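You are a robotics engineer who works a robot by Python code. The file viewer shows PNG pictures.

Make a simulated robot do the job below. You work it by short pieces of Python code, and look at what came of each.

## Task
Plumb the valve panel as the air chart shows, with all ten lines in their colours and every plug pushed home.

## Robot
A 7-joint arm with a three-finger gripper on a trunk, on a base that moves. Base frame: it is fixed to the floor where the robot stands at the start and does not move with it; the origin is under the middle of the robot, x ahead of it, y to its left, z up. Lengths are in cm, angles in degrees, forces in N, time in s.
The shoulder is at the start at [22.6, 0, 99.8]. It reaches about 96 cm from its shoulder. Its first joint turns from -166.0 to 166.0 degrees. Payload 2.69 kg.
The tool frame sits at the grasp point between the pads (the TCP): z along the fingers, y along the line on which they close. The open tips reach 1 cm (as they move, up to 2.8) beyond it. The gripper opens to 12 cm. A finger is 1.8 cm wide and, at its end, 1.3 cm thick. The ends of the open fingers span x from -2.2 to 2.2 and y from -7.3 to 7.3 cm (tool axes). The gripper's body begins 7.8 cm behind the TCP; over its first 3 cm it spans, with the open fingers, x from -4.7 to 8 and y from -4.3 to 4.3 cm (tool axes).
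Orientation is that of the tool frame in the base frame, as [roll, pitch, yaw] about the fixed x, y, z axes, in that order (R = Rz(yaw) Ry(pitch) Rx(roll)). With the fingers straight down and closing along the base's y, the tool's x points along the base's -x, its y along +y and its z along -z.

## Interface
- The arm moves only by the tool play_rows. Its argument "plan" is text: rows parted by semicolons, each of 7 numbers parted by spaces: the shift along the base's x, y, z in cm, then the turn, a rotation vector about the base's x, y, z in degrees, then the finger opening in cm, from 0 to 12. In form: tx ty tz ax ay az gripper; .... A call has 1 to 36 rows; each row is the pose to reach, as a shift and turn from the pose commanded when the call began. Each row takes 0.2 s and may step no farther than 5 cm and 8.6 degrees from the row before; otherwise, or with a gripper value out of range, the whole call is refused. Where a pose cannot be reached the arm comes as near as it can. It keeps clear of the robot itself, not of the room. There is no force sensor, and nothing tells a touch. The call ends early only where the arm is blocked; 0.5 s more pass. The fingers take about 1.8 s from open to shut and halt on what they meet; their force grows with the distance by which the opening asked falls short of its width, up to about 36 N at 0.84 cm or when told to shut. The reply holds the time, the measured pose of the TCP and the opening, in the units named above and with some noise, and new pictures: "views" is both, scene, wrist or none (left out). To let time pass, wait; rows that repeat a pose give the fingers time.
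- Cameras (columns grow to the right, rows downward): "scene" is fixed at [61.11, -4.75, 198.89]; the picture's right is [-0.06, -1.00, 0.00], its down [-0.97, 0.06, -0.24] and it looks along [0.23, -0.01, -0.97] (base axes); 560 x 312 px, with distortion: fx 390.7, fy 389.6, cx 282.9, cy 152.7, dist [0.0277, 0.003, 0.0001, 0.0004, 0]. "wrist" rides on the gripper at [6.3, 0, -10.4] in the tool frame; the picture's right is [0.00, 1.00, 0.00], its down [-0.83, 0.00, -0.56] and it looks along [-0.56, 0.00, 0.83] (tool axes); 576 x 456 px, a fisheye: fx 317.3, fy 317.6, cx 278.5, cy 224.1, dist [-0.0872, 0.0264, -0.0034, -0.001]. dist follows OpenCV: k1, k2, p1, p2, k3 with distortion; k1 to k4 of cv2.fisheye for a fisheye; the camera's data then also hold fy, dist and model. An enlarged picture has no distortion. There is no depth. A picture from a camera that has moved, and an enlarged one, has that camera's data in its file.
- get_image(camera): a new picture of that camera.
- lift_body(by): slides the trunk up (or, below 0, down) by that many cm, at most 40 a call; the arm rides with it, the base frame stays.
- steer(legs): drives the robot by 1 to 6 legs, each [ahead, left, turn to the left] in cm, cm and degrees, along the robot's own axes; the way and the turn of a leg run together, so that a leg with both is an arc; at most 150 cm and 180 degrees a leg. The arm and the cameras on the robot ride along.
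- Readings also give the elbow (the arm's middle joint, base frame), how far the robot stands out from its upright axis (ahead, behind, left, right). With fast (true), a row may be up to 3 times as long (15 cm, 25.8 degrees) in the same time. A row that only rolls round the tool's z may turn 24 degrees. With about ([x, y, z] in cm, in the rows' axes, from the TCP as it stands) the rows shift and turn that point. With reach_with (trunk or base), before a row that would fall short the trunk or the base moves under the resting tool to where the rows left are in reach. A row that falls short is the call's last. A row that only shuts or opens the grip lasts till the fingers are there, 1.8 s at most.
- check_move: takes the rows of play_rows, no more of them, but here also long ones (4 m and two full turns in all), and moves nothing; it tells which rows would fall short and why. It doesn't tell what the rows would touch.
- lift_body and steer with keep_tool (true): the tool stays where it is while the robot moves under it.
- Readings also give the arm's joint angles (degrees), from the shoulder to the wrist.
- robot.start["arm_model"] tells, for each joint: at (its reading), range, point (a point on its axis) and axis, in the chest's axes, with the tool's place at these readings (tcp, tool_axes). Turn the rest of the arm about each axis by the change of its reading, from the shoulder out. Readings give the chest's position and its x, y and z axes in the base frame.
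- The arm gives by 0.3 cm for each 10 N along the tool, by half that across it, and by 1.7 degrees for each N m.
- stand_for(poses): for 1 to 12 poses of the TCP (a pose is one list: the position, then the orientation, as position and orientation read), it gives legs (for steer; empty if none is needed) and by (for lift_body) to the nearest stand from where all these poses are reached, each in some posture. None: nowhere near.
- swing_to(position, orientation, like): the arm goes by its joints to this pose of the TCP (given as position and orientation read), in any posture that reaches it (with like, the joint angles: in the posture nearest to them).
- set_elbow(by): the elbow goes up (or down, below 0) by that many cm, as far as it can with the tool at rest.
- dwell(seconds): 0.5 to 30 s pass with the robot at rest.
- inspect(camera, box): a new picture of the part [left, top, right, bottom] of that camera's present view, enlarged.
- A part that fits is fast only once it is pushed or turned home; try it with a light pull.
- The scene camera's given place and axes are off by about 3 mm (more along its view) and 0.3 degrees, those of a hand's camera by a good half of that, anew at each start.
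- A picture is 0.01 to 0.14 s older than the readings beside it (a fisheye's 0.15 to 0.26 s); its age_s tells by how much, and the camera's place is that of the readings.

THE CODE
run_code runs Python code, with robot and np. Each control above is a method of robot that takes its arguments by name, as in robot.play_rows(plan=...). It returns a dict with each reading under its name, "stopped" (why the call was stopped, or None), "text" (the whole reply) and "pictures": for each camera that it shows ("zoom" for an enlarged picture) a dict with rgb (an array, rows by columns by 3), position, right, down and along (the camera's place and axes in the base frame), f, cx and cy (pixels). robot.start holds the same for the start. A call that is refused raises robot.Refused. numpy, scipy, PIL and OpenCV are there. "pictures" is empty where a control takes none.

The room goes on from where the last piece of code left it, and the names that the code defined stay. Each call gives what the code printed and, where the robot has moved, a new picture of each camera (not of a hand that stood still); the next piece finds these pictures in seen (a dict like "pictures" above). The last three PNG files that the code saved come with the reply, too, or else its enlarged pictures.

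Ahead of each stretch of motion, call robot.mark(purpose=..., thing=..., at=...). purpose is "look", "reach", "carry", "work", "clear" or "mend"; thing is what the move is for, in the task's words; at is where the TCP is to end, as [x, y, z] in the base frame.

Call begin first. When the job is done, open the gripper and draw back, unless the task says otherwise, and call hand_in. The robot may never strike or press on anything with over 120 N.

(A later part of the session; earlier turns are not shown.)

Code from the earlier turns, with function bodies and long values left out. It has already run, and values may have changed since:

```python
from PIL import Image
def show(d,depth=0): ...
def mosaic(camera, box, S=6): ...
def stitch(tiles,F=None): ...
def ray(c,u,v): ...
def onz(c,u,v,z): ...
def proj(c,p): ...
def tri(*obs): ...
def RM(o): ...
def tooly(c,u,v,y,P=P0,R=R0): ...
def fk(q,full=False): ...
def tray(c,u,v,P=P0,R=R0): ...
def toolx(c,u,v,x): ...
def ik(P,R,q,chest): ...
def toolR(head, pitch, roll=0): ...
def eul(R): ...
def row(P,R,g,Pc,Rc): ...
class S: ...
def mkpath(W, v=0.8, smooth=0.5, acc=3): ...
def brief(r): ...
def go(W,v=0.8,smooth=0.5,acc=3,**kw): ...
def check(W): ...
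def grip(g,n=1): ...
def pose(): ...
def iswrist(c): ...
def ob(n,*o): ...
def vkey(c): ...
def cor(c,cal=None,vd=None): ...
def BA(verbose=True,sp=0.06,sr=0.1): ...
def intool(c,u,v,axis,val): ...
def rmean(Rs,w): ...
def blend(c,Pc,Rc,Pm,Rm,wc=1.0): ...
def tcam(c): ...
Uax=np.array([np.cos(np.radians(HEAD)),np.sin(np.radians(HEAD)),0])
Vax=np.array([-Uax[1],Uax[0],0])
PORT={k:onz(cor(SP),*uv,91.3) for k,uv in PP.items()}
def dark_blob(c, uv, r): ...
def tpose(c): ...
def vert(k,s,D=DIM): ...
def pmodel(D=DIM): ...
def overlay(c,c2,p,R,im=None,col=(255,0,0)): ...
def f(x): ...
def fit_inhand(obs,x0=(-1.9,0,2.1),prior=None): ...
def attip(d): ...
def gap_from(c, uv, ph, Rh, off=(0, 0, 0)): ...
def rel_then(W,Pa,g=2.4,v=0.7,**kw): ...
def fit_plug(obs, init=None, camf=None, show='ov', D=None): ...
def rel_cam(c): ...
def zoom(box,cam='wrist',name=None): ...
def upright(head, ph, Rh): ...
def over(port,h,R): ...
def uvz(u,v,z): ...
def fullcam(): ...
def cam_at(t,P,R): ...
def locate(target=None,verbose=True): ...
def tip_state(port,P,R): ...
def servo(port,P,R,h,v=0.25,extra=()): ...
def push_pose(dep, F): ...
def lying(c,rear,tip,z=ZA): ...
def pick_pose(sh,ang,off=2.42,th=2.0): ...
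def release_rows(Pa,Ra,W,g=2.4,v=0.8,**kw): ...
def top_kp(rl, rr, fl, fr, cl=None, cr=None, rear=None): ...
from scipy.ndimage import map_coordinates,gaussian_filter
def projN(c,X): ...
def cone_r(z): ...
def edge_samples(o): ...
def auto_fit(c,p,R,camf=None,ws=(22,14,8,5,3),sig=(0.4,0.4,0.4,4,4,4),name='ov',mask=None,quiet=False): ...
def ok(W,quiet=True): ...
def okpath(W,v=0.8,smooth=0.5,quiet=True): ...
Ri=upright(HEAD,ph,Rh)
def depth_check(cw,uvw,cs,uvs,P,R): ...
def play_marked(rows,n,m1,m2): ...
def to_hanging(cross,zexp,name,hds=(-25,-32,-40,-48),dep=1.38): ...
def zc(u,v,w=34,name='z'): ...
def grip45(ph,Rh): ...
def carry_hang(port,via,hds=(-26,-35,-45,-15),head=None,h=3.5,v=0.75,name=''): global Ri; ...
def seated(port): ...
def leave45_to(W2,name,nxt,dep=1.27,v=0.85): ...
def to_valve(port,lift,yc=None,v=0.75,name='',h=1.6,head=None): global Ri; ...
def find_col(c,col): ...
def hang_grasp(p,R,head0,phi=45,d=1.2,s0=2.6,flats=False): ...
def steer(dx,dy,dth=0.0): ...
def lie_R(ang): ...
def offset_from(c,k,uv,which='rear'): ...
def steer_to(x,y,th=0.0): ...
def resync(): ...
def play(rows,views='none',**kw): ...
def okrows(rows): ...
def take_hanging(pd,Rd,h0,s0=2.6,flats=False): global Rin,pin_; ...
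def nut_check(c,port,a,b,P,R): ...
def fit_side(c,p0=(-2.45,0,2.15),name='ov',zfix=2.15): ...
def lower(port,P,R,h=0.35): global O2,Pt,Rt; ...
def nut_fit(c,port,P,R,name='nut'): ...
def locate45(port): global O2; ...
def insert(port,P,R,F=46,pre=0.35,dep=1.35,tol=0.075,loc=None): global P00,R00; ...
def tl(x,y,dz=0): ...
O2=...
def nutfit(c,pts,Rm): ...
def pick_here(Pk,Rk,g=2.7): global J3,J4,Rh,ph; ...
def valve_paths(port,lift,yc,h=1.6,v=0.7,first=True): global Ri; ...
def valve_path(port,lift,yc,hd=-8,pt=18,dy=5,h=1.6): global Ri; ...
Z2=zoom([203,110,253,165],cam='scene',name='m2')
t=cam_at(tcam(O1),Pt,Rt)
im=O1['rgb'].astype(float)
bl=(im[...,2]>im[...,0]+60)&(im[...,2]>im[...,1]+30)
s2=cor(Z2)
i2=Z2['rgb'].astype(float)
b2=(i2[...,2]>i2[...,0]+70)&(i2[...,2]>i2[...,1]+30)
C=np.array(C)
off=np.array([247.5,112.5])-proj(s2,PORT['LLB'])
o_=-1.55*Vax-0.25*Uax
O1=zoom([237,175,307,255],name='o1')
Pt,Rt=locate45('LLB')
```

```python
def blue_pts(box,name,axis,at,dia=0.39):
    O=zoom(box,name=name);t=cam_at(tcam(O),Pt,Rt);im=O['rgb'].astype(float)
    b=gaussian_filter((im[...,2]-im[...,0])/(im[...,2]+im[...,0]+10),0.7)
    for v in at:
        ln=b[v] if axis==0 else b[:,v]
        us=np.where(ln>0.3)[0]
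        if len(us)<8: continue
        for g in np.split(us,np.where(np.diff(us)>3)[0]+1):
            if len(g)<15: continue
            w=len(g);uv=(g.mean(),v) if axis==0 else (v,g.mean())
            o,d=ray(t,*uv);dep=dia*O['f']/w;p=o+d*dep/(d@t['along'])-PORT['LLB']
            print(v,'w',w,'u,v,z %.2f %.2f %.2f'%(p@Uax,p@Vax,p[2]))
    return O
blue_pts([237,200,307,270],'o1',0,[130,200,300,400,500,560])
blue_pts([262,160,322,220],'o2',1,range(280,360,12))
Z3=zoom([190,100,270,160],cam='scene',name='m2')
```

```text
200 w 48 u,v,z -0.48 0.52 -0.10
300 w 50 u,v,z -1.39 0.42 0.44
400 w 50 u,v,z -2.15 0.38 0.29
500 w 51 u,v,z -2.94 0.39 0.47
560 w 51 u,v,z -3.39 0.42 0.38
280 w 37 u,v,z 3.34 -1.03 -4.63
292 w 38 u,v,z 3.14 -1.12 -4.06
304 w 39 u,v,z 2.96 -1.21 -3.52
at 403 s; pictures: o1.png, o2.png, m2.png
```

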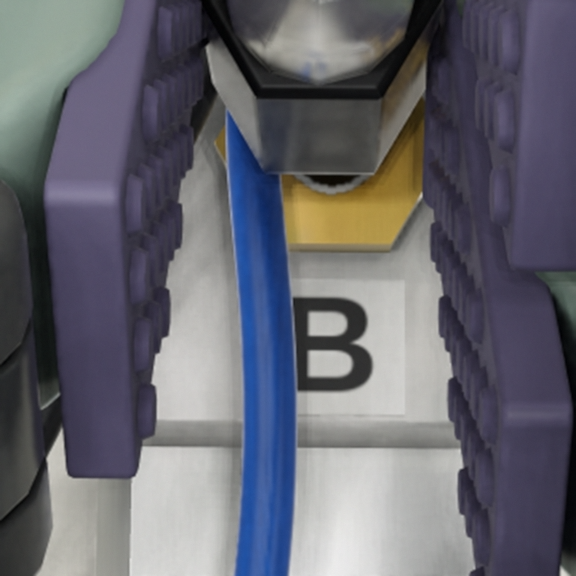

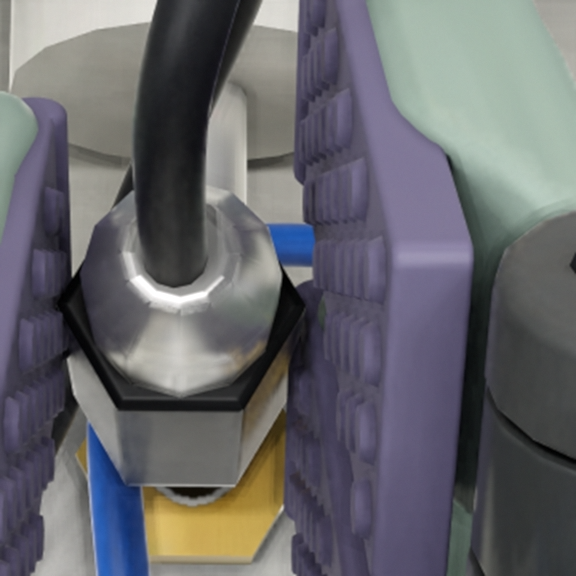

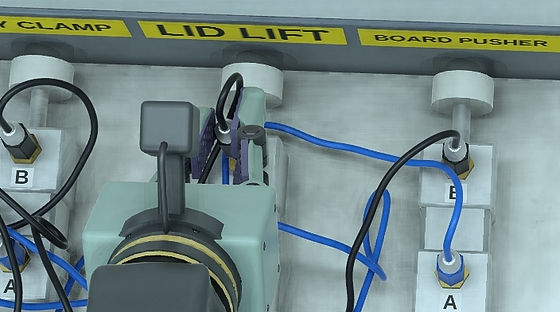

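```python
Z4=zoom([203,110,253,165],cam='scene',name='m2')
a=Z2['rgb'][30:250,170:350];b=Z4['rgb'][30:250,170:350]
Image.fromarray(np.hstack([a,b])).resize((1440,880),Image.BICUBIC).save('cmp.png')
O=zoom([237,200,307,270]);print(O['f']);im=O['rgb'].astype(int)
for v in (200,300,500): print(v,[tuple(im[v,u]) for u in range(226,250,2)],[tuple(im[v,u]) for u in range(280,304,2)])
i2=Z4['rgb'].astype(float);b2=(i2[...,2]-i2[...,0])/(i2[...,2]+i2[...,0]+10)
for v in range(95,160,5):
    us=np.where(b2[v,215:260]>0.4)[0]
    if len(us):
        p=onz(cor(Z4),215+us.mean(),v,91.35)-PORT['LLB'];print(v,len(us),p@Uax,p@Vax)
```

```text
2148.7
200 [(np.int64(94), np.int64(93), np.int64(91)), (np.int64(112), np.int64(114), np.int64(123)), (np.int64(134), np.int64(149), np.int64(185)), (np.int64(74), np.int64(106), np.int64(171)), (np.int64(50), np.int64(92), np.int64(171)), (np.int64(39), np.int64(85), np.int64(165)), (np.int64(35), np.int64(79), np.int64(159)), (np.int64(32), np.int64(74), np.int64(152)), (np.int64(32), np.int64(70), np.int64(146)), (np.int64(36), np.int64(72), np.int64(144)), (np.int64(37), np.int64(71), np.int64(139)), (np.int64(42), np.int64(72), np.int64(138))] [(np.int64(60), np.int64(70), np.int64(100)), (np.int64(115), np.int64(110), np.int64(106)), (np.int64(137), np.int64(115), np.int64(67)), (np.int64(146), np.int64(121), np.int64(59)), (np.int64(148), np.int64(122), np.int64(61)), (np.int64(152), np.int64(126), np.int64(63)), (np.int64(158), np.int64(132), np.int64(65)), (np.int64(173), np.int64(144), np.int64(74)), (np.int64(176), np.int64(146), np.int64(74)), (np.int64(187), np.int64(156), np.int64(81)), (np.int64(185), np.int64(154), np.int64(77)), (np.int64(187), np.int64(155), np.int64(79))]
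300 [(np.int64(167), np.int64(167), np.int64(164)), (np.int64(159), np.int64(159), np.int64(157)), (np.int64(153), np.int64(153), np.int64(151)), (np.int64(153), np.int64(152), np.int64(149)), (np.int64(150), np.int64(150), np.int64(147)), (np.int64(148), np.int64(149), np.int64(150)), (np.int64(141), np.int64(150), np.int64(174)), (np.int64(87), np.int64(112), np.int64(170)), (np.int64(47), np.int64(88), np.int64(163)), (np.int64(41), np.int64(86), np.int64(167)), (np.int64(37), np.int64(85), np.int64(167)), (np.int64(36), np.int64(84), np.int64(166))] [(np.int64(28), np.int64(57), np.int64(118)), (np.int64(31), np.int64(59), np.int64(120)), (np.int64(35), np.int64(64), np.int64(124)), (np.int64(38), np.int64(65), np.int64(126)), (np.int64(47), np.int64(70), np.int64(125)), (np.int64(96), np.int64(110), np.int64(147)), (np.int64(112), np.int64(118), np.int64(133)), (np.int64(32), np.int64(32), np.int64(35)), (np.int64(42), np.int64(43), np.int64(42)), (np.int64(41), np.int64(41), np.int64(41)), (np.int64(42), np.int64(41), np.int64(41)), (np.int64(42), np.int64(42), np.int64(43))]
500 [(np.int64(167), np.int64(168), np.int64(165)), (np.int64(164), np.int64(165), np.int64(162)), (np.int64(153), np.int64(154), np.int64(150)), (np.int64(144), np.int64(145), np.int64(142)), (np.int64(142), np.int64(143), np.int64(140)), (np.int64(146), np.int64(147), np.int64(144)), (np.int64(150), np.int64(151), np.int64(152)), (np.int64(124), np.int64(135), np.int64(164)), (np.int64(64), np.int64(95), np.int64(157)), (np.int64(40), np.int64(84), np.int64(161)), (np.int64(37), np.int64(84), np.int64(166)), (np.int64(37), np.int64(84), np.int64(167))] [(np.int64(46), np.int64(81), np.int64(151)), (np.int64(37), np.int64(74), np.int64(145)), (np.int64(34), np.int64(71), np.int64(141)), (np.int64(33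), np.int64(71), np.int64(143)), (np.int64(37), np.int64(74), np.int64(146)), (np.int64(44), np.int64(78), np.int64(146)), (np.int64(68), np.int64(91), np.int64(145)), (np.int64(143), np.int64(151), np.int64(176)), (np.int64(199), np.int64(201), np.int64(203)), (np.int64(192), np.int64(192), np.int64(189)), (np.int64(191), np.int64(191), np.int64(189)), (np.int64(194), np.int64(194), np.int64(190))]
100 6 0.6150788995553103 1.0400961016260826
110 3 0.08404647062210867 1.111128202423798
115 8 -0.17119893886249954 0.8749498138594696
120 7 -0.43150714973379045 0.7863461443743609
125 7 -0.6940488317061879 0.7672522178047275
130 8 -0.9553940918806345 0.7229508861912518
135 7 -1.2164580102031386 0.6786972455849555
140 7 -1.4781529730849263 0.6596921340153439
at 403 s; pictures: m2.png, cmp.png
```

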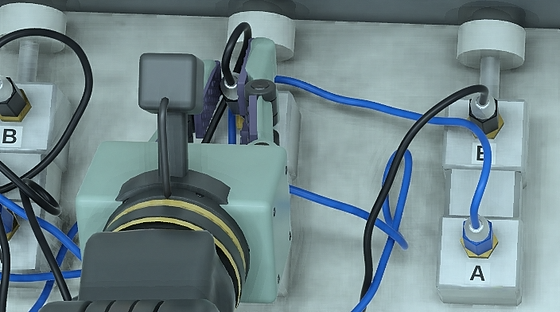

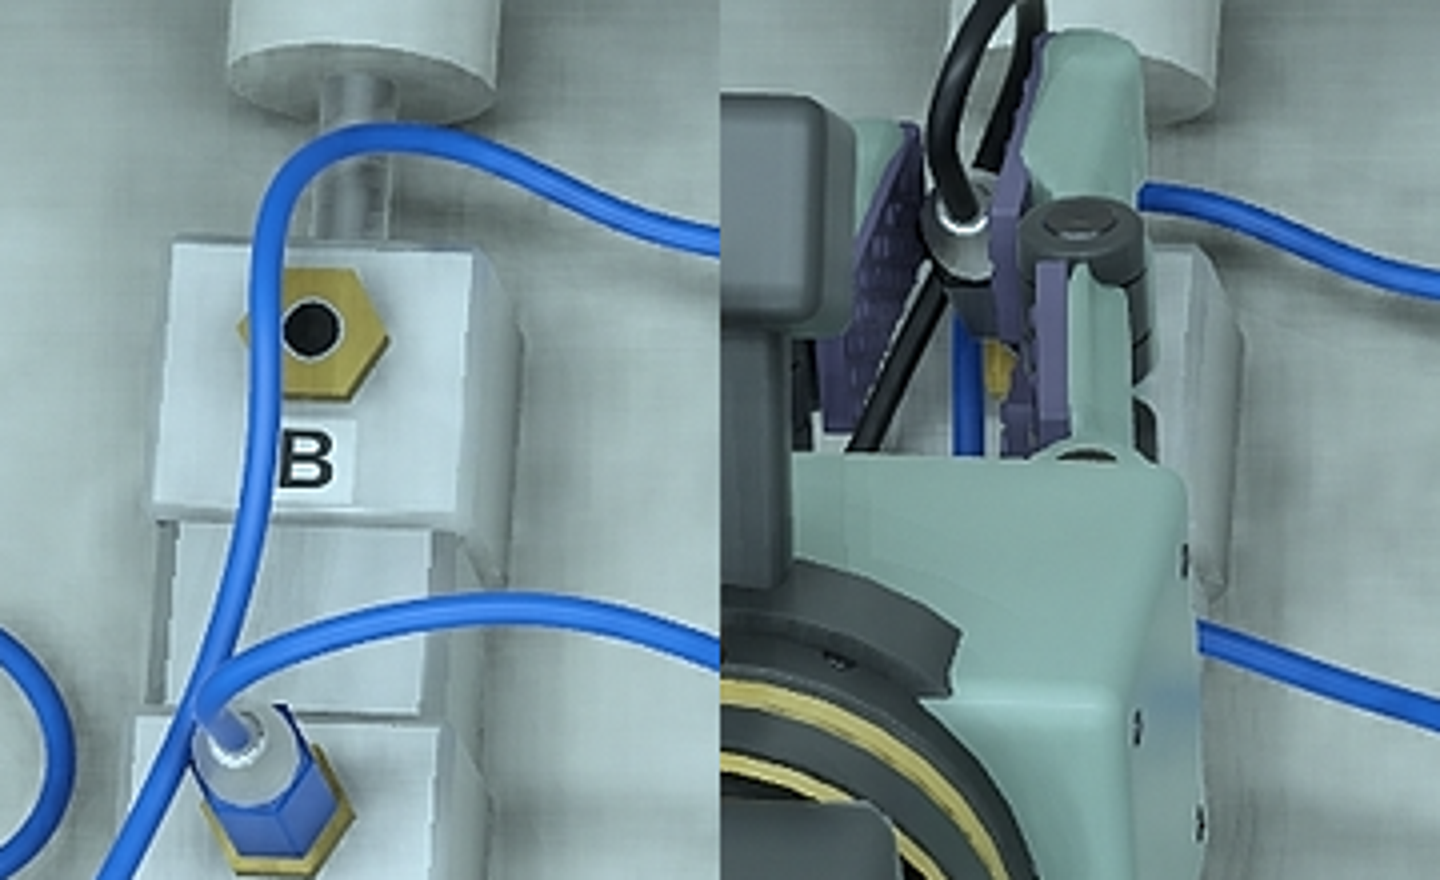

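```python
def at_(u,v,h,port='LLB'): return (over(port,h,Ri)+u*Uax+v*Vax,Ri,0)
robot.mark(purpose='mend',thing='ease the blue line off the LID LIFT B port',at=[float(x) for x in at_(0.9,2.7,0)[0]])
go([at_(0,0.4,0.27),at_(0.25,1.45,0.25),at_(0.8,2.1,0.0),at_(0.9,2.7,-0.05)],v=0.15,smooth=0.1,acc=1)
O0=zoom([197,130,357,330],name='o0');Z4=zoom([203,110,253,165],cam='scene',name='m2')
```

```text
t 404.2 P [94.09 12.81 95.99] dP [-0.   -0.05 -0.08] dR [-0.35 -0.04  0.09] gap 1.61 q [-65  82  60  68 103  70   8] elbow [45.  9. 99.] stop None
at 404 s; pictures: scene, wrist, o0.png, m2.png
```

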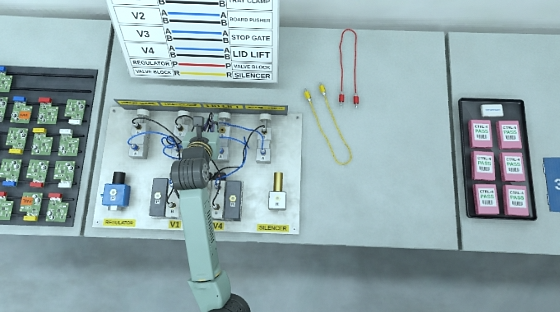

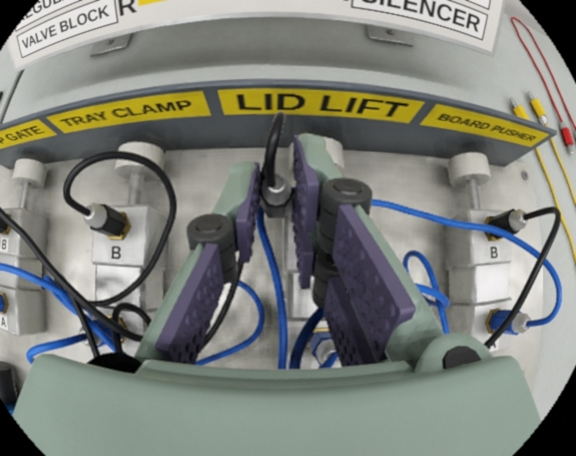

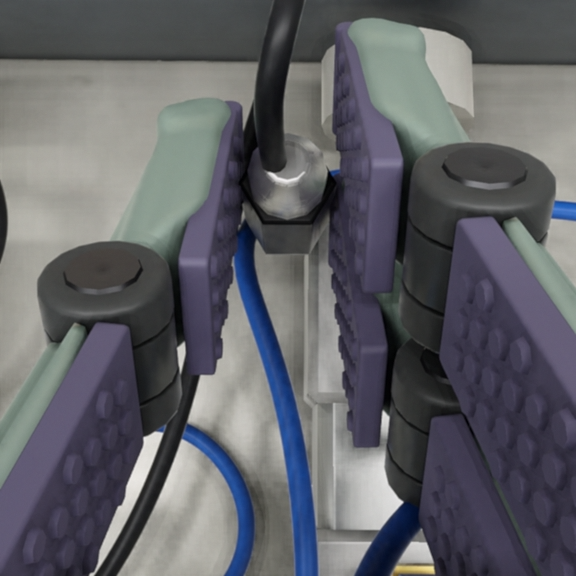

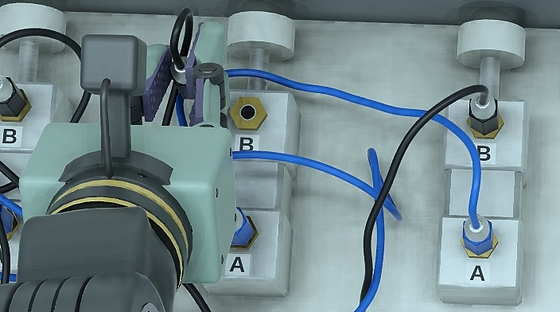

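```python
robot.mark(purpose='carry',thing='black line V4 B - LID LIFT B, plug to LLB',at=[float(x) for x in at_(0,0,0.4)[0]])
go([at_(0.6,1.8,0.4),at_(0,-0.06,0.42)],v=0.2,smooth=0.1,acc=1)
Pt,Rt=locate45('LLB');O0=zoom([197,130,357,330],name='o0')
```

```text
t 405.3 P [92.71 10.06 96.46] dP [-0.22 -0.14 -0.08] dR [-0.21 -0.05  0.03] gap 1.61 q [-68  82  61  76 105  70   3] elbow [43. 10. 99.] stop None
holes {} 
 true-cmd [-0.09 -0.06 -0.05] [-0.11 -0.05  0.07]
nut offset [ 0.37 -0.06] points 11 good True
tip-port [-0.47 -0.06  0.37] axis [-0.05  0.11]
at 405 s; pictures: scene, wrist, nut.png, o0.png
```

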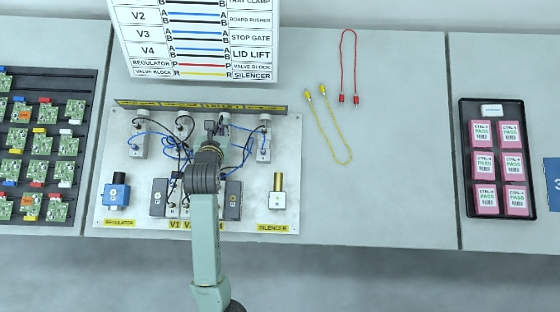

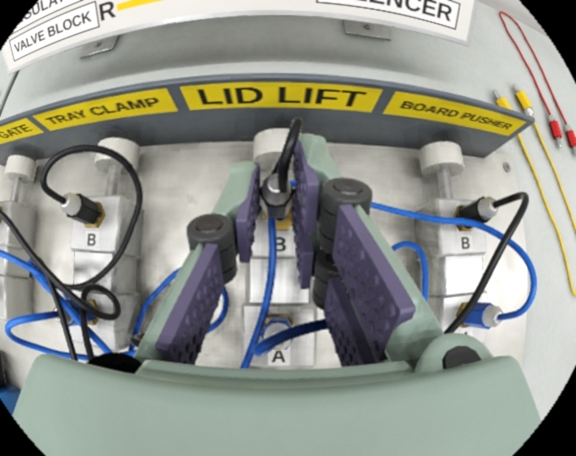

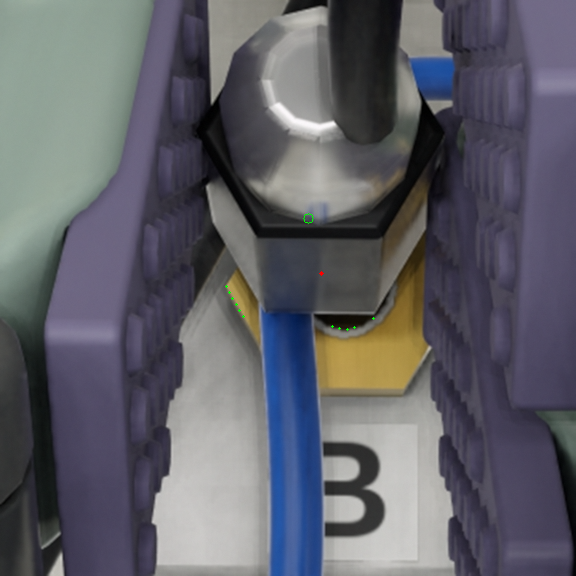

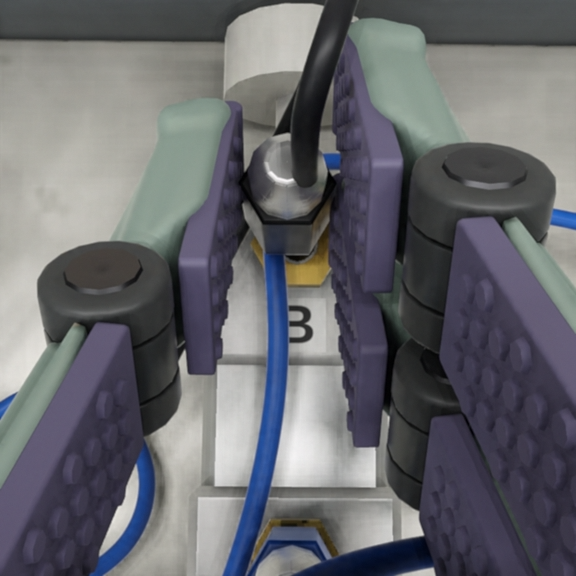

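```python
Pt,Rt=locate45('LLB');O0=zoom([197,130,357,330],name='o0');Z4=zoom([203,110,253,165],cam='scene',name='m2')
im=O2['rgb'].astype(float);b=(im[...,2]-im[...,0])
for v in (322,340,380,420,480,560):
    ln=im[v,200:330];g=np.where(b[v,200:330]>22)[0];print(v,200+g.min(),200+g.max(),g.max()-g.min()+1)
i2=Z4['rgb'].astype(float);b2=(i2[...,2]-i2[...,0])/(i2[...,2]+i2[...,0]+10)
for v in range(115,145,5):
    us=np.where(b2[v,215:260]>0.4)[0]
    if len(us):
        p=onz(cor(Z4),215+us.mean(),v,91.35)-PORT['LLB'];print(v,len(us),p@Uax,p@Vax)
```

```text
holes {} 
 true-cmd [-0.09 -0.06 -0.05] [-0.11 -0.05  0.07]
nut offset [ 0.37 -0.06] points 11 good True
tip-port [-0.47 -0.06  0.37] axis [-0.05  0.11]
322 261 311 51
340 262 313 52
380 264 316 53
420 266 320 55
480 269 322 54
560 269 322 54
115 4 -0.16410533774329913 0.6791161678076102
120 7 -0.42601937363817133 0.6348143695328856
125 7 -0.6885651084694954 0.6158021198735635
130 7 -0.950827692111939 0.5968103746078767
135 7 -1.2128075823793607 0.5778391005832315
140 7 -1.474505236099213 0.5588882647184756
at 405 s; pictures: nut.png, o0.png, m2.png
```

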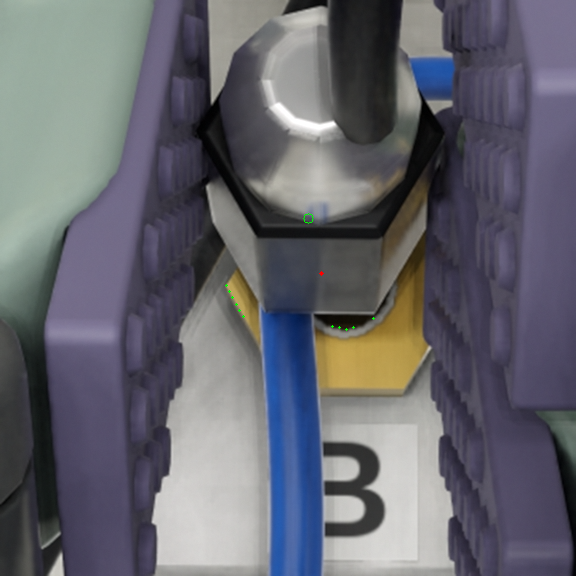

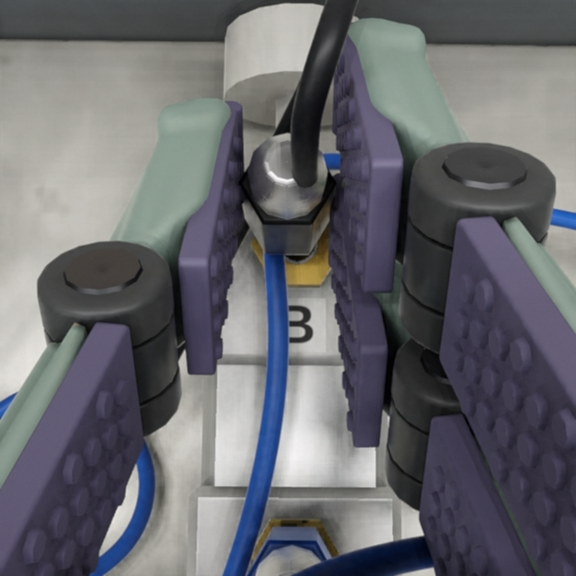

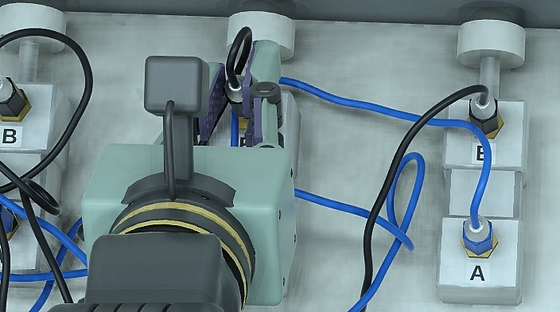

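```python
robot.mark(purpose='mend',thing='ease the blue line off the LID LIFT B port, to the right',at=[float(x) for x in at_(-0.4,-3.6,0.2)[0]])
W=[at_(1.55,-0.1,0.65),at_(1.7,1.3,0.65),at_(0.6,1.4,0.55),at_(-0.4,1.3,0.28)]
rows=mkpath(W,0.15,0.08,1);play(rows+[rows[-1]])
O0=zoom([197,130,357,330],name='o0');Z4=zoom([203,110,253,165],cam='scene',name='m2')
```

```text
t 407.3 P [92.69 11.54 96.28] dP [ 0.03 -0.05 -0.12] dR [-0.28 -0.05  0.16] gap 1.61 q [-68  82  61  74 104  70   5] elbow [43. 10. 99.] stop None
at 407 s; pictures: scene, wrist, o0.png, m2.png
```

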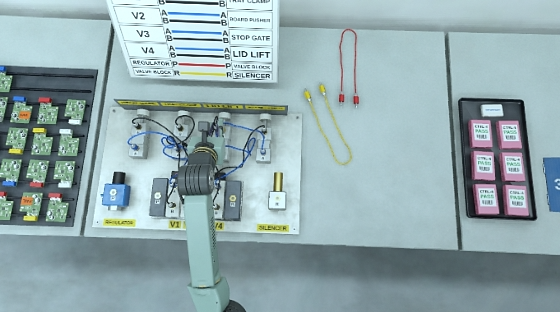

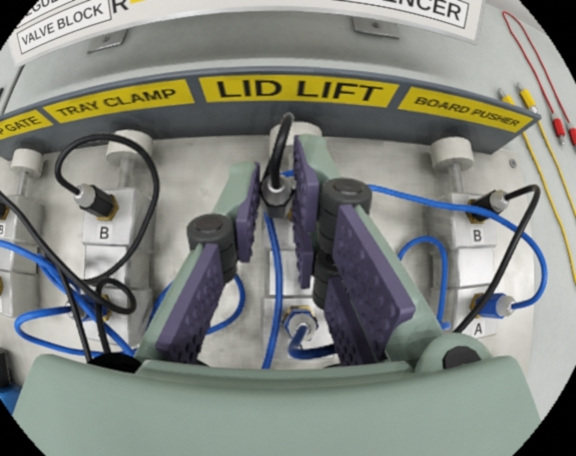

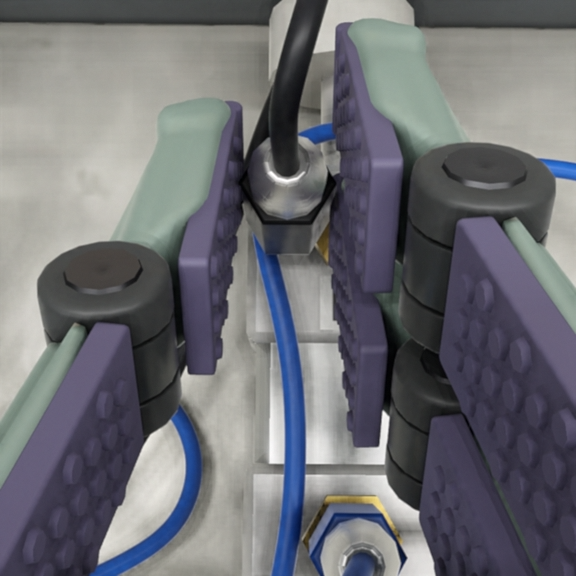

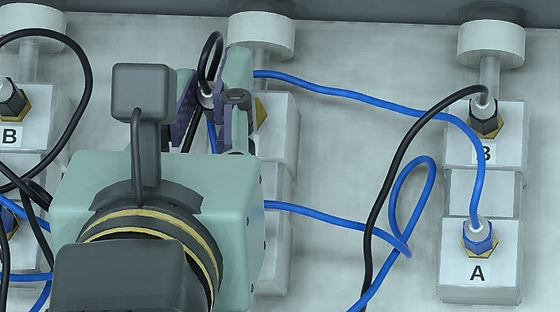

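```python
robot.mark(purpose='mend',thing='free the blue line from under the plug at LID LIFT B',at=[float(x) for x in at_(-0.5,-1.4,0.0)[0]])
W=[at_(-0.45,0.3,0.4),at_(-0.5,-1.2,0.35),at_(-0.5,-1.4,0.0)]
rows=mkpath(W,0.18,0.08,1);play(rows+[rows[-1]])
O0=zoom([197,130,357,330],name='o0');O1=zoom([215,205,295,285],name='o1');Z4=zoom([213,125,243,145],cam='scene',name='m2')
```

```text
t 409.0 P [92.25  8.74 95.91] dP [-0.05 -0.17 -0.21] dR [-0.28 -0.05  0.06] gap 1.61 q [-69  81  62  79 105  70   0] elbow [43. 10. 98.] stop None
at 409 s; pictures: scene, wrist, o0.png, o1.png, m2.png
```

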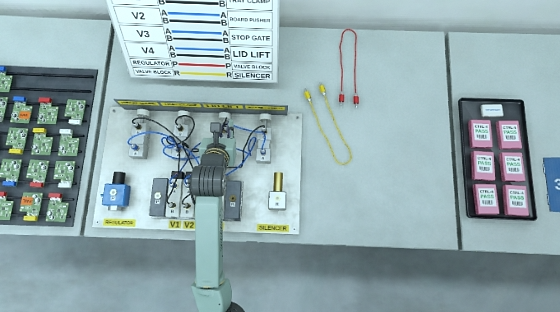

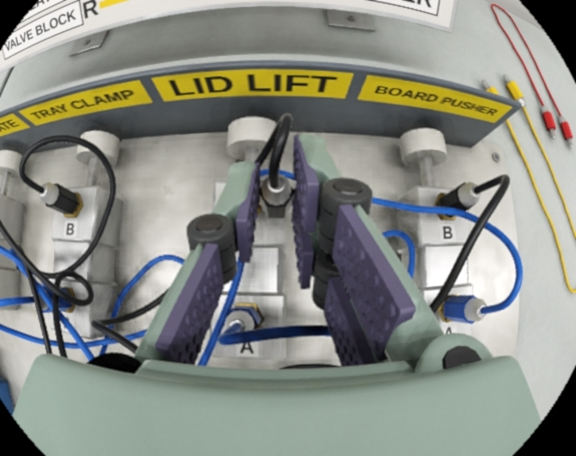

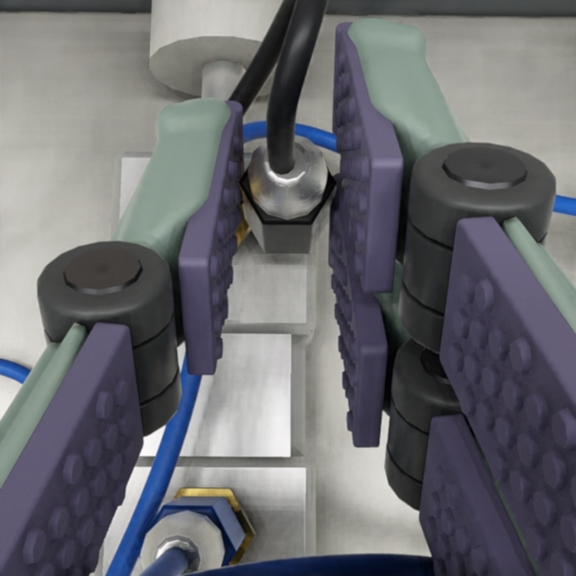

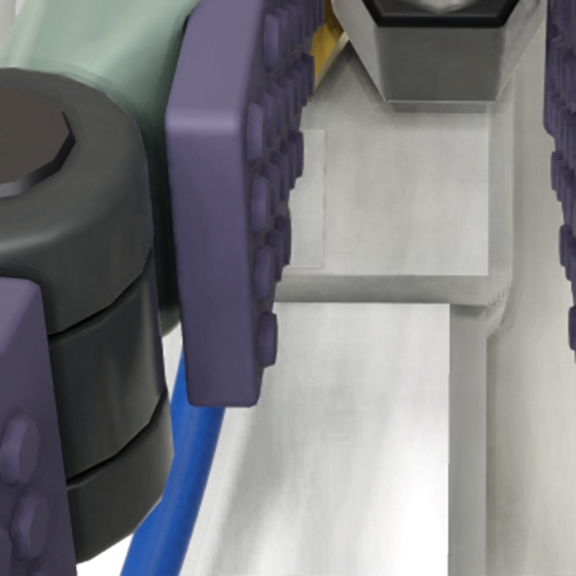

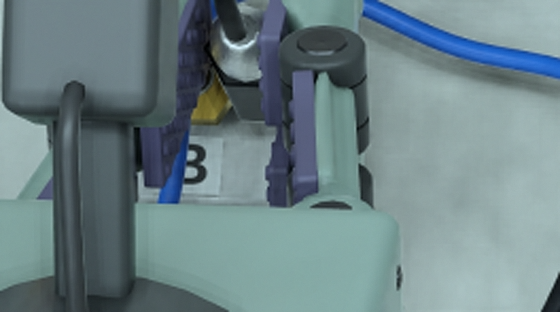

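```python
Pt,Rt=locate('LLB');print(tip_state('LLB',Pt,Rt))
def uvh(p): q=p-PORT['LLB'];return np.round([q@Uax,q@Vax,q[2]],2)
t=cam_at(tcam(O1),Pt,Rt);t0=cam_at(tcam(O0),Pt,Rt);s4=cor(Z4)
for h in (0.3,1.0,1.7,2.5):
    z=91.35+h
    print(h,'scene',[uvh(onz(s4,*q,z))[:2] for q in[(181,150),(176,172),(170,197)]],'wrist',[uvh(onz(t,*q,z))[:2] for q in[(200,412),(150,565)]],uvh(onz(t0,127,560,z))[:2])
print('check with block edges: near right corner of B block',uvh(onz(t,488,274,91.0)),'B label centre in scene',uvh(onz(s4,193,164,91.0)))
print('LLA',uvh(PORT['LLA']))
```

```text
holes {} 
 true-cmd [-0.04 -0.07 -0.11] [-0.16 -0.01  0.05]
tip-port [-0.67 -1.43 -0.11] axis [-0.01  0.16]
[-0.67 -1.43 -0.11]
0.3 scene [array([-1.51,  0.02]), array([-1.94,  0.08]), array([-2.42,  0.16])] wrist [array([-3.39,  0.29]), array([-4.51,  0.63])] [-6.68  1.38]
1.0 scene [array([-1.71, -0.1 ]), array([-2.13, -0.04]), array([-2.61,  0.04])] wrist [array([-3.44,  0.21]), array([-4.5 ,  0.53])] [-6.59  1.25]
1.7 scene [array([-1.91, -0.22]), array([-2.32, -0.16]), array([-2.8 , -0.08])] wrist [array([-3.48,  0.14]), array([-4.5 ,  0.44])] [-6.49  1.13]
2.5 scene [array([-2.13, -0.35]), array([-2.54, -0.29]), array([-3.01, -0.22])] wrist [array([-3.54,  0.05]), array([-4.5 ,  0.34])] [-6.38  0.98]
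check with block edges: near right corner of B block [-2.26 -1.86 -0.35] B label centre in scene [-1.59 -0.11 -0.35]
LLA [-6.2  -0.01  0.  ]
at 409 s; pictures: 1019_zoom.png
```

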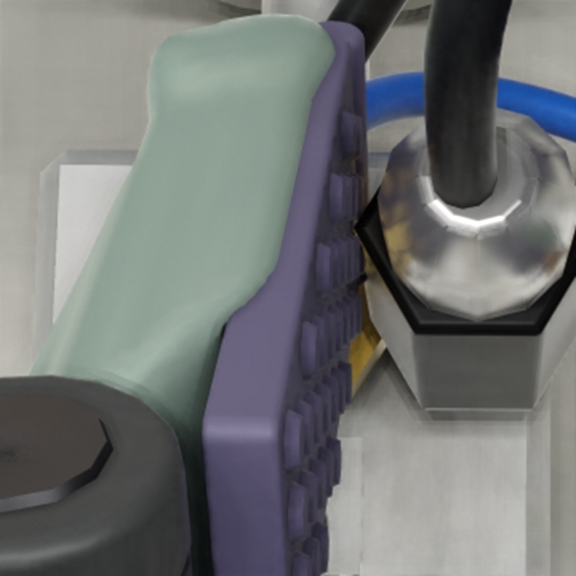

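```python
robot.mark(purpose='mend',thing='ease the blue line off the LID LIFT B port, to the right',at=[float(x) for x in at_(-1.3,-4.2,0.1)[0]])
W=[at_(-0.8,-1.3,2.6),at_(-1.2,1.3,2.6),at_(-1.2,1.35,0.25)]
rows=mkpath(W,0.28,0.1,1);play(rows+[rows[-1]])
O0=zoom([197,130,357,330],name='o0');Z4=zoom([203,110,253,165],cam='scene',name='m2')
```

```text
t 410.7 P [91.91 11.56 96.37] dP [ 0.04 -0.16 -0.  ] dR [-0.28 -0.05  0.06] gap 1.61 q [-69  81  61  76 103  70   4] elbow [42. 10. 99.] stop None
at 411 s; pictures: scene, wrist, o0.png, m2.png
```

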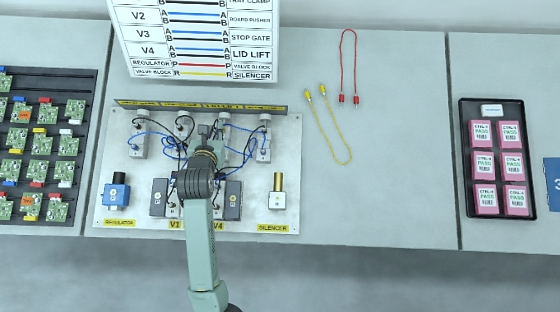

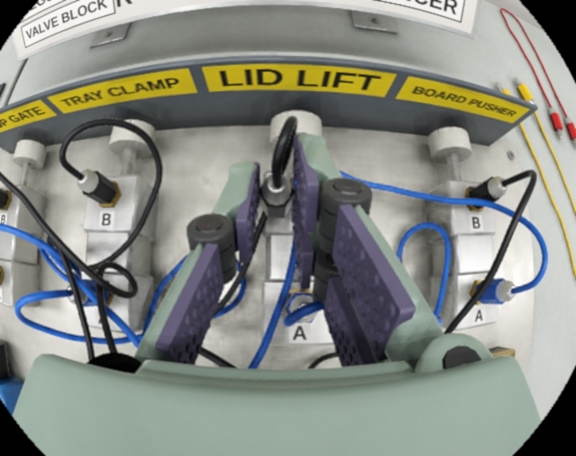

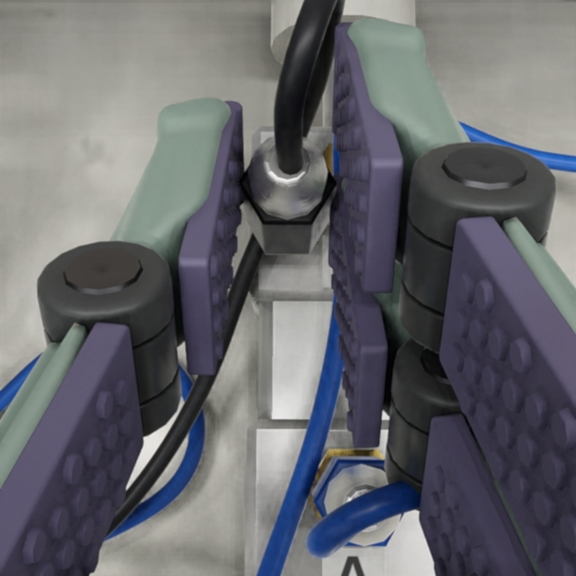

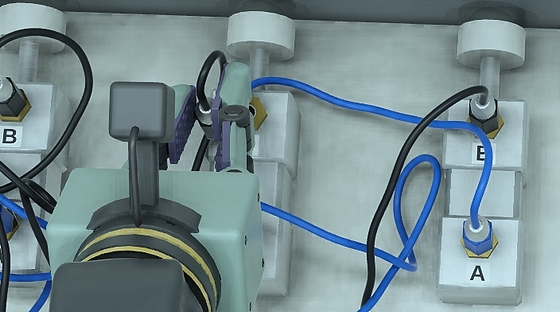

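```python
W=[at_(-1.35,0.6,0.15),at_(-1.35,-2.3,0.15),at_(-1.2,-4.6,-0.3)]
rows=mkpath(W,0.25,0.1,1);play(rows+[rows[-1]])
O0=zoom([167,110,387,350],name='o0');Z4=zoom([203,110,253,165],cam='scene',name='m2')
```

```text
t 412.2 P [91.24  5.72 95.73] dP [-0.06 -0.08 -0.09] dR [-0.28 -0.05  0.06] gap 1.61 q [-70  80  63  86 108  71  -6] elbow [42. 10. 97.] stop None
at 412 s; pictures: scene, wrist, o0.png, m2.png
```

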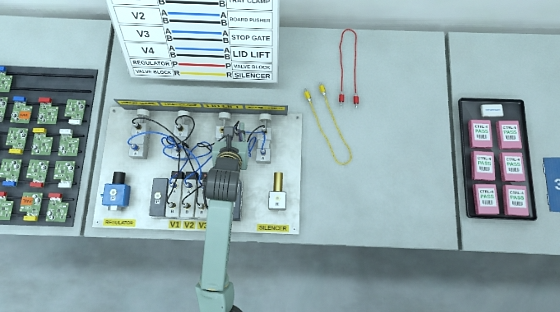

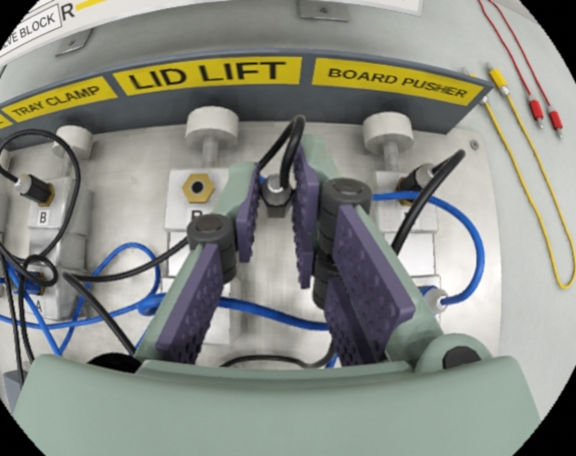

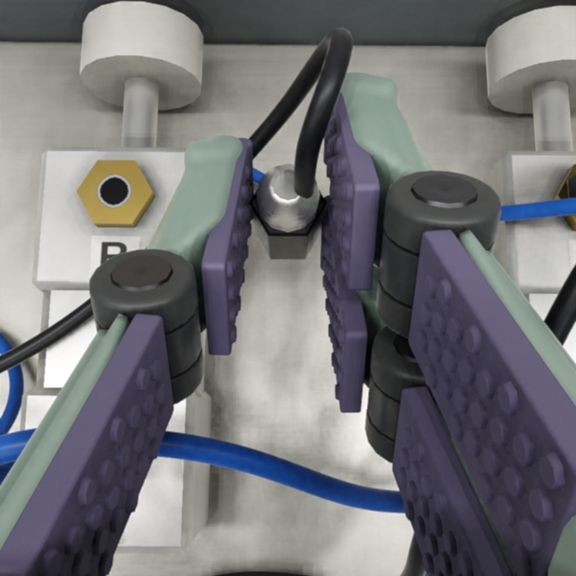

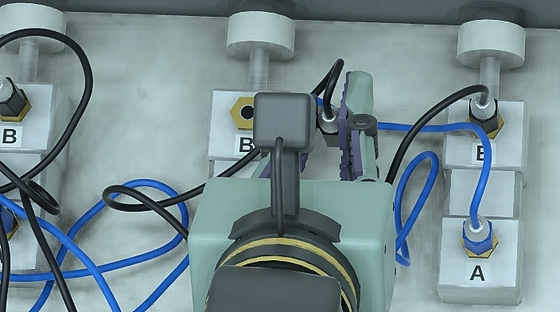

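```python
robot.mark(purpose='carry',thing='black line V4 B - LID LIFT B, plug to LLB',at=[float(x) for x in at_(0,0,0.4)[0]])
W=[at_(-1.2,-4.4,2.8),at_(-0.5,-1.0,2.8),at_(0.0,0.3,2.2)]
rows=mkpath(W,0.32,0.12,1);play(rows+[rows[-1]])
O0=zoom([197,130,357,330],name='o0');Z4=zoom([203,110,253,165],cam='scene',name='m2')
```

```text
t 413.8 P [92.85 10.34 98.12] dP [-0.12 -0.22 -0.2 ] dR [-0.35 -0.04 -0.01] gap 1.61 q [-67  83  60  74 103  71   3] elbow [ 43.  10. 100.] stop None
at 414 s; pictures: scene, wrist, o0.png, m2.png
```

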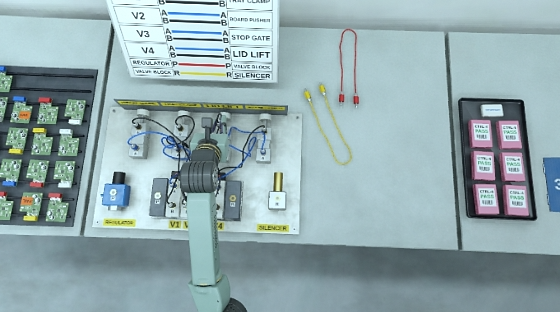

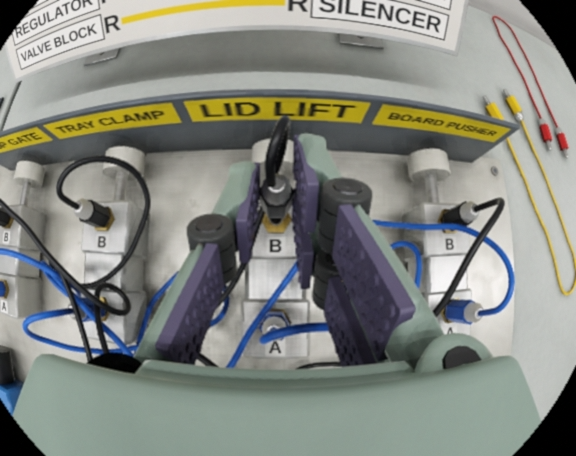

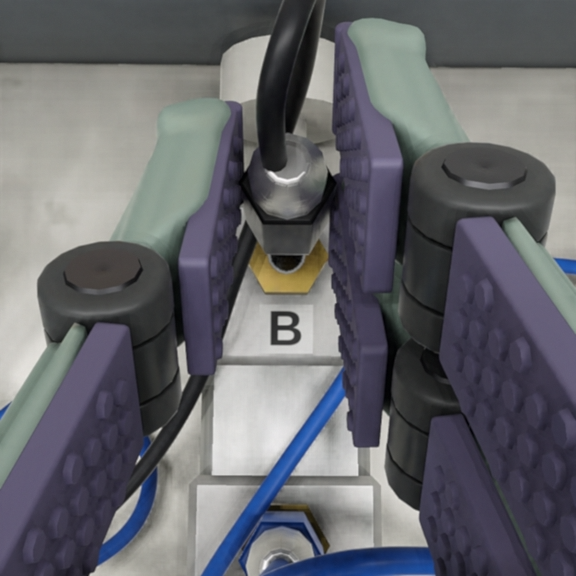

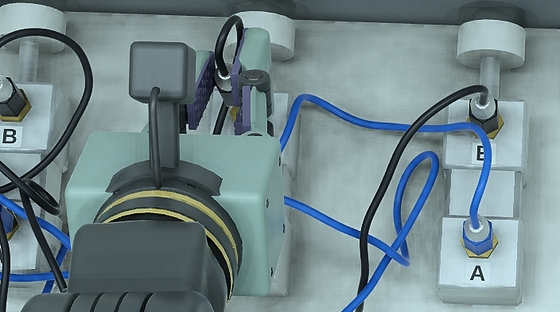

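```python
rows=mkpath([at_(0.03,0.02,0.5)],0.2,0.1,1);play(rows+[rows[-1]])
Pt,Rt=locate45('LLB');Z4=zoom([215,122,239,142],cam='scene',name='m2');O0=zoom([197,130,357,330],name='o0')
```

```text
t 414.7 P [92.84 10.31 96.29] dP [-0.13  0.03 -0.33] dR [-0.28 -0.05  0.06] gap 1.61 q [-68  82  61  75 104  70   3] elbow [43. 10. 99.] stop None
holes {} 
 true-cmd [-0.09  0.03 -0.19] [-0.18 -0.06  0.03]
nut offset [-0.02  0.05] points 16 good True
tip-port [-0.03 -0.02  0.32] axis [-0.06  0.18]
at 415 s; pictures: scene, wrist, nut.png, m2.png, o0.png
```

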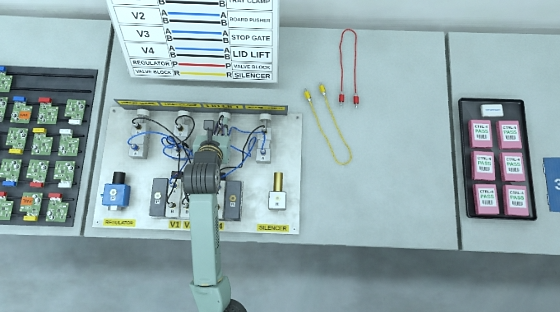

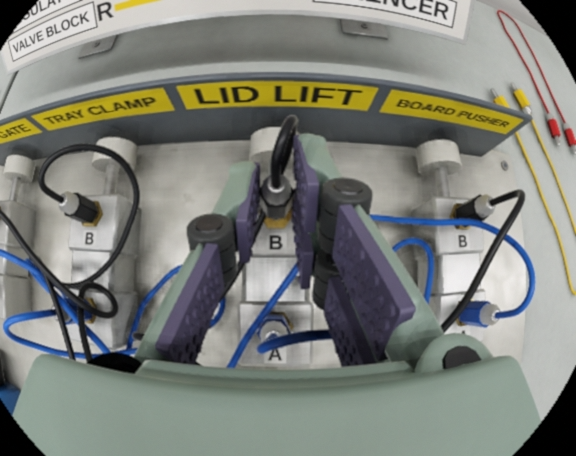

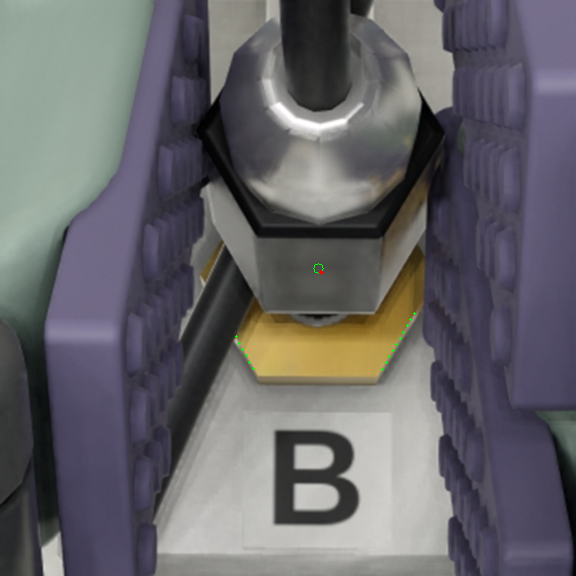

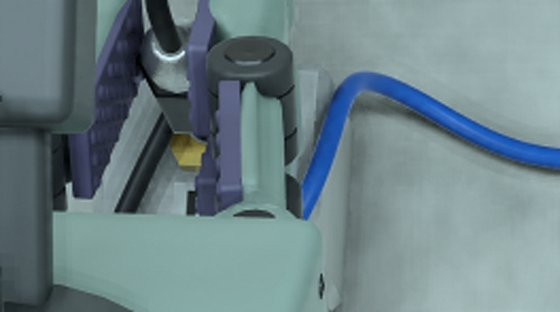

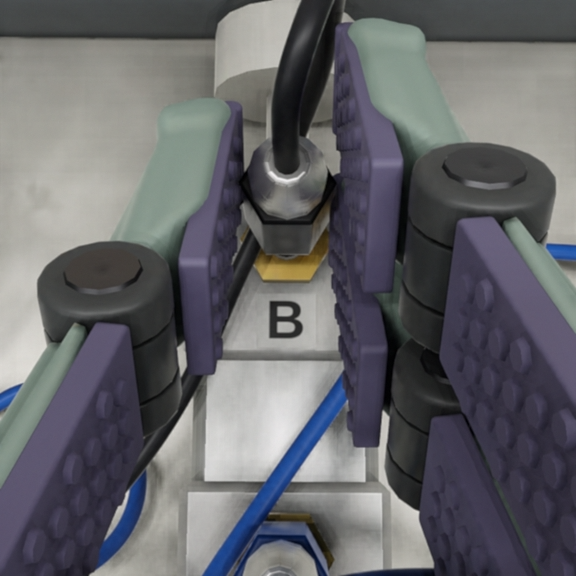

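```python
robot.mark(purpose='mend',thing='nudge the black line off the LID LIFT B nut',at=[float(x) for x in at_(0,0,0.4)[0]])
W=[at_(-1.35,0.1,0.5),at_(-1.35,0.5,0.0),at_(-1.0,2.4,0.0),at_(-0.1,2.3,0.6),at_(0.03,0.05,0.55)]
rows=mkpath(W,0.18,0.08,1);play(rows+[rows[-1]])
Pt,Rt=locate45('LLB');Z4=zoom([215,122,239,142],cam='scene',name='m2');O0=zoom([197,130,357,330],name='o0')
```

```text
t 416.8 P [93.02 10.31 96.45] dP [ 0.05  0.   -0.22] dR [-0.11  0.24  0.1 ] gap 1.61 q [-67  82  61  75 104  70   3] elbow [43. 10. 99.] stop None
holes {} 
 true-cmd [ 0.02  0.   -0.12] [-0.07  0.15  0.09]
nut offset [ 0.09 -0.27] points 8 good False
tip-port [0.04 0.05 0.43] axis [0.15 0.07]
at 417 s; pictures: scene, wrist, nut.png, m2.png, o0.png
```

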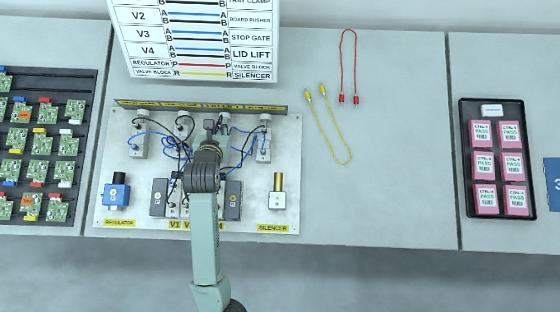

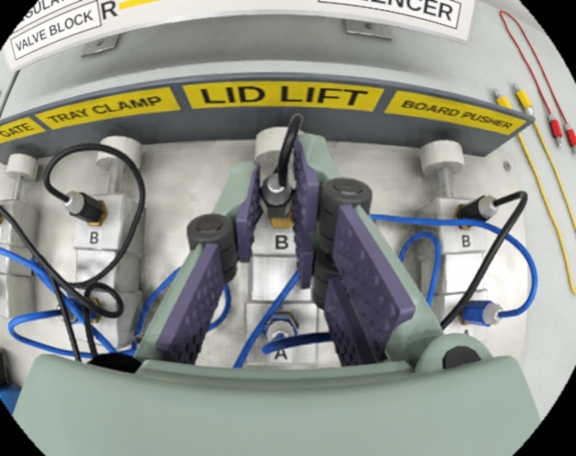

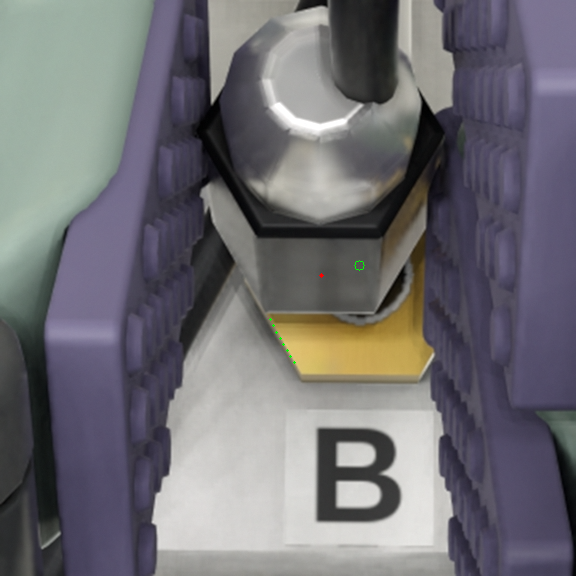

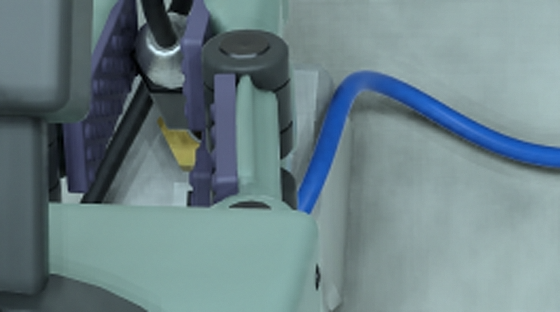

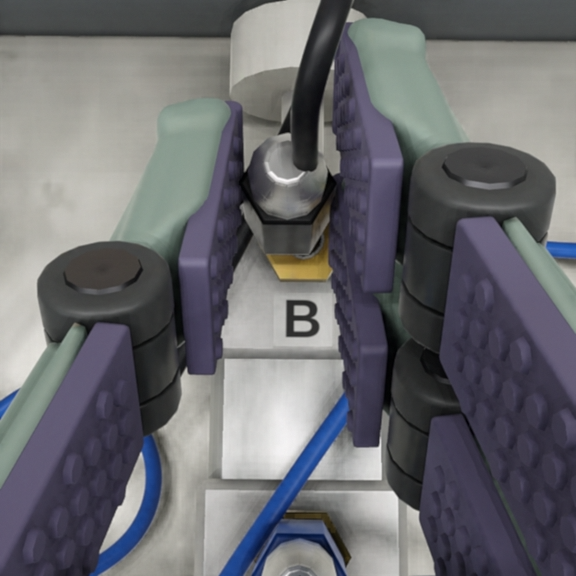

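```python
robot.dwell(seconds=0.5)
Pt,Rt=locate45('LLB');Z4=zoom([215,122,239,142],cam='scene',name='m2')
```

```text
holes {} 
 true-cmd [ 0.02  0.01 -0.12] [-0.08  0.16  0.08]
nut offset [0.03 0.  ] points 23 good True
tip-port [0.01 0.05 0.42] axis [0.16 0.08]
at 417 s; pictures: scene, wrist, nut.png, m2.png
```

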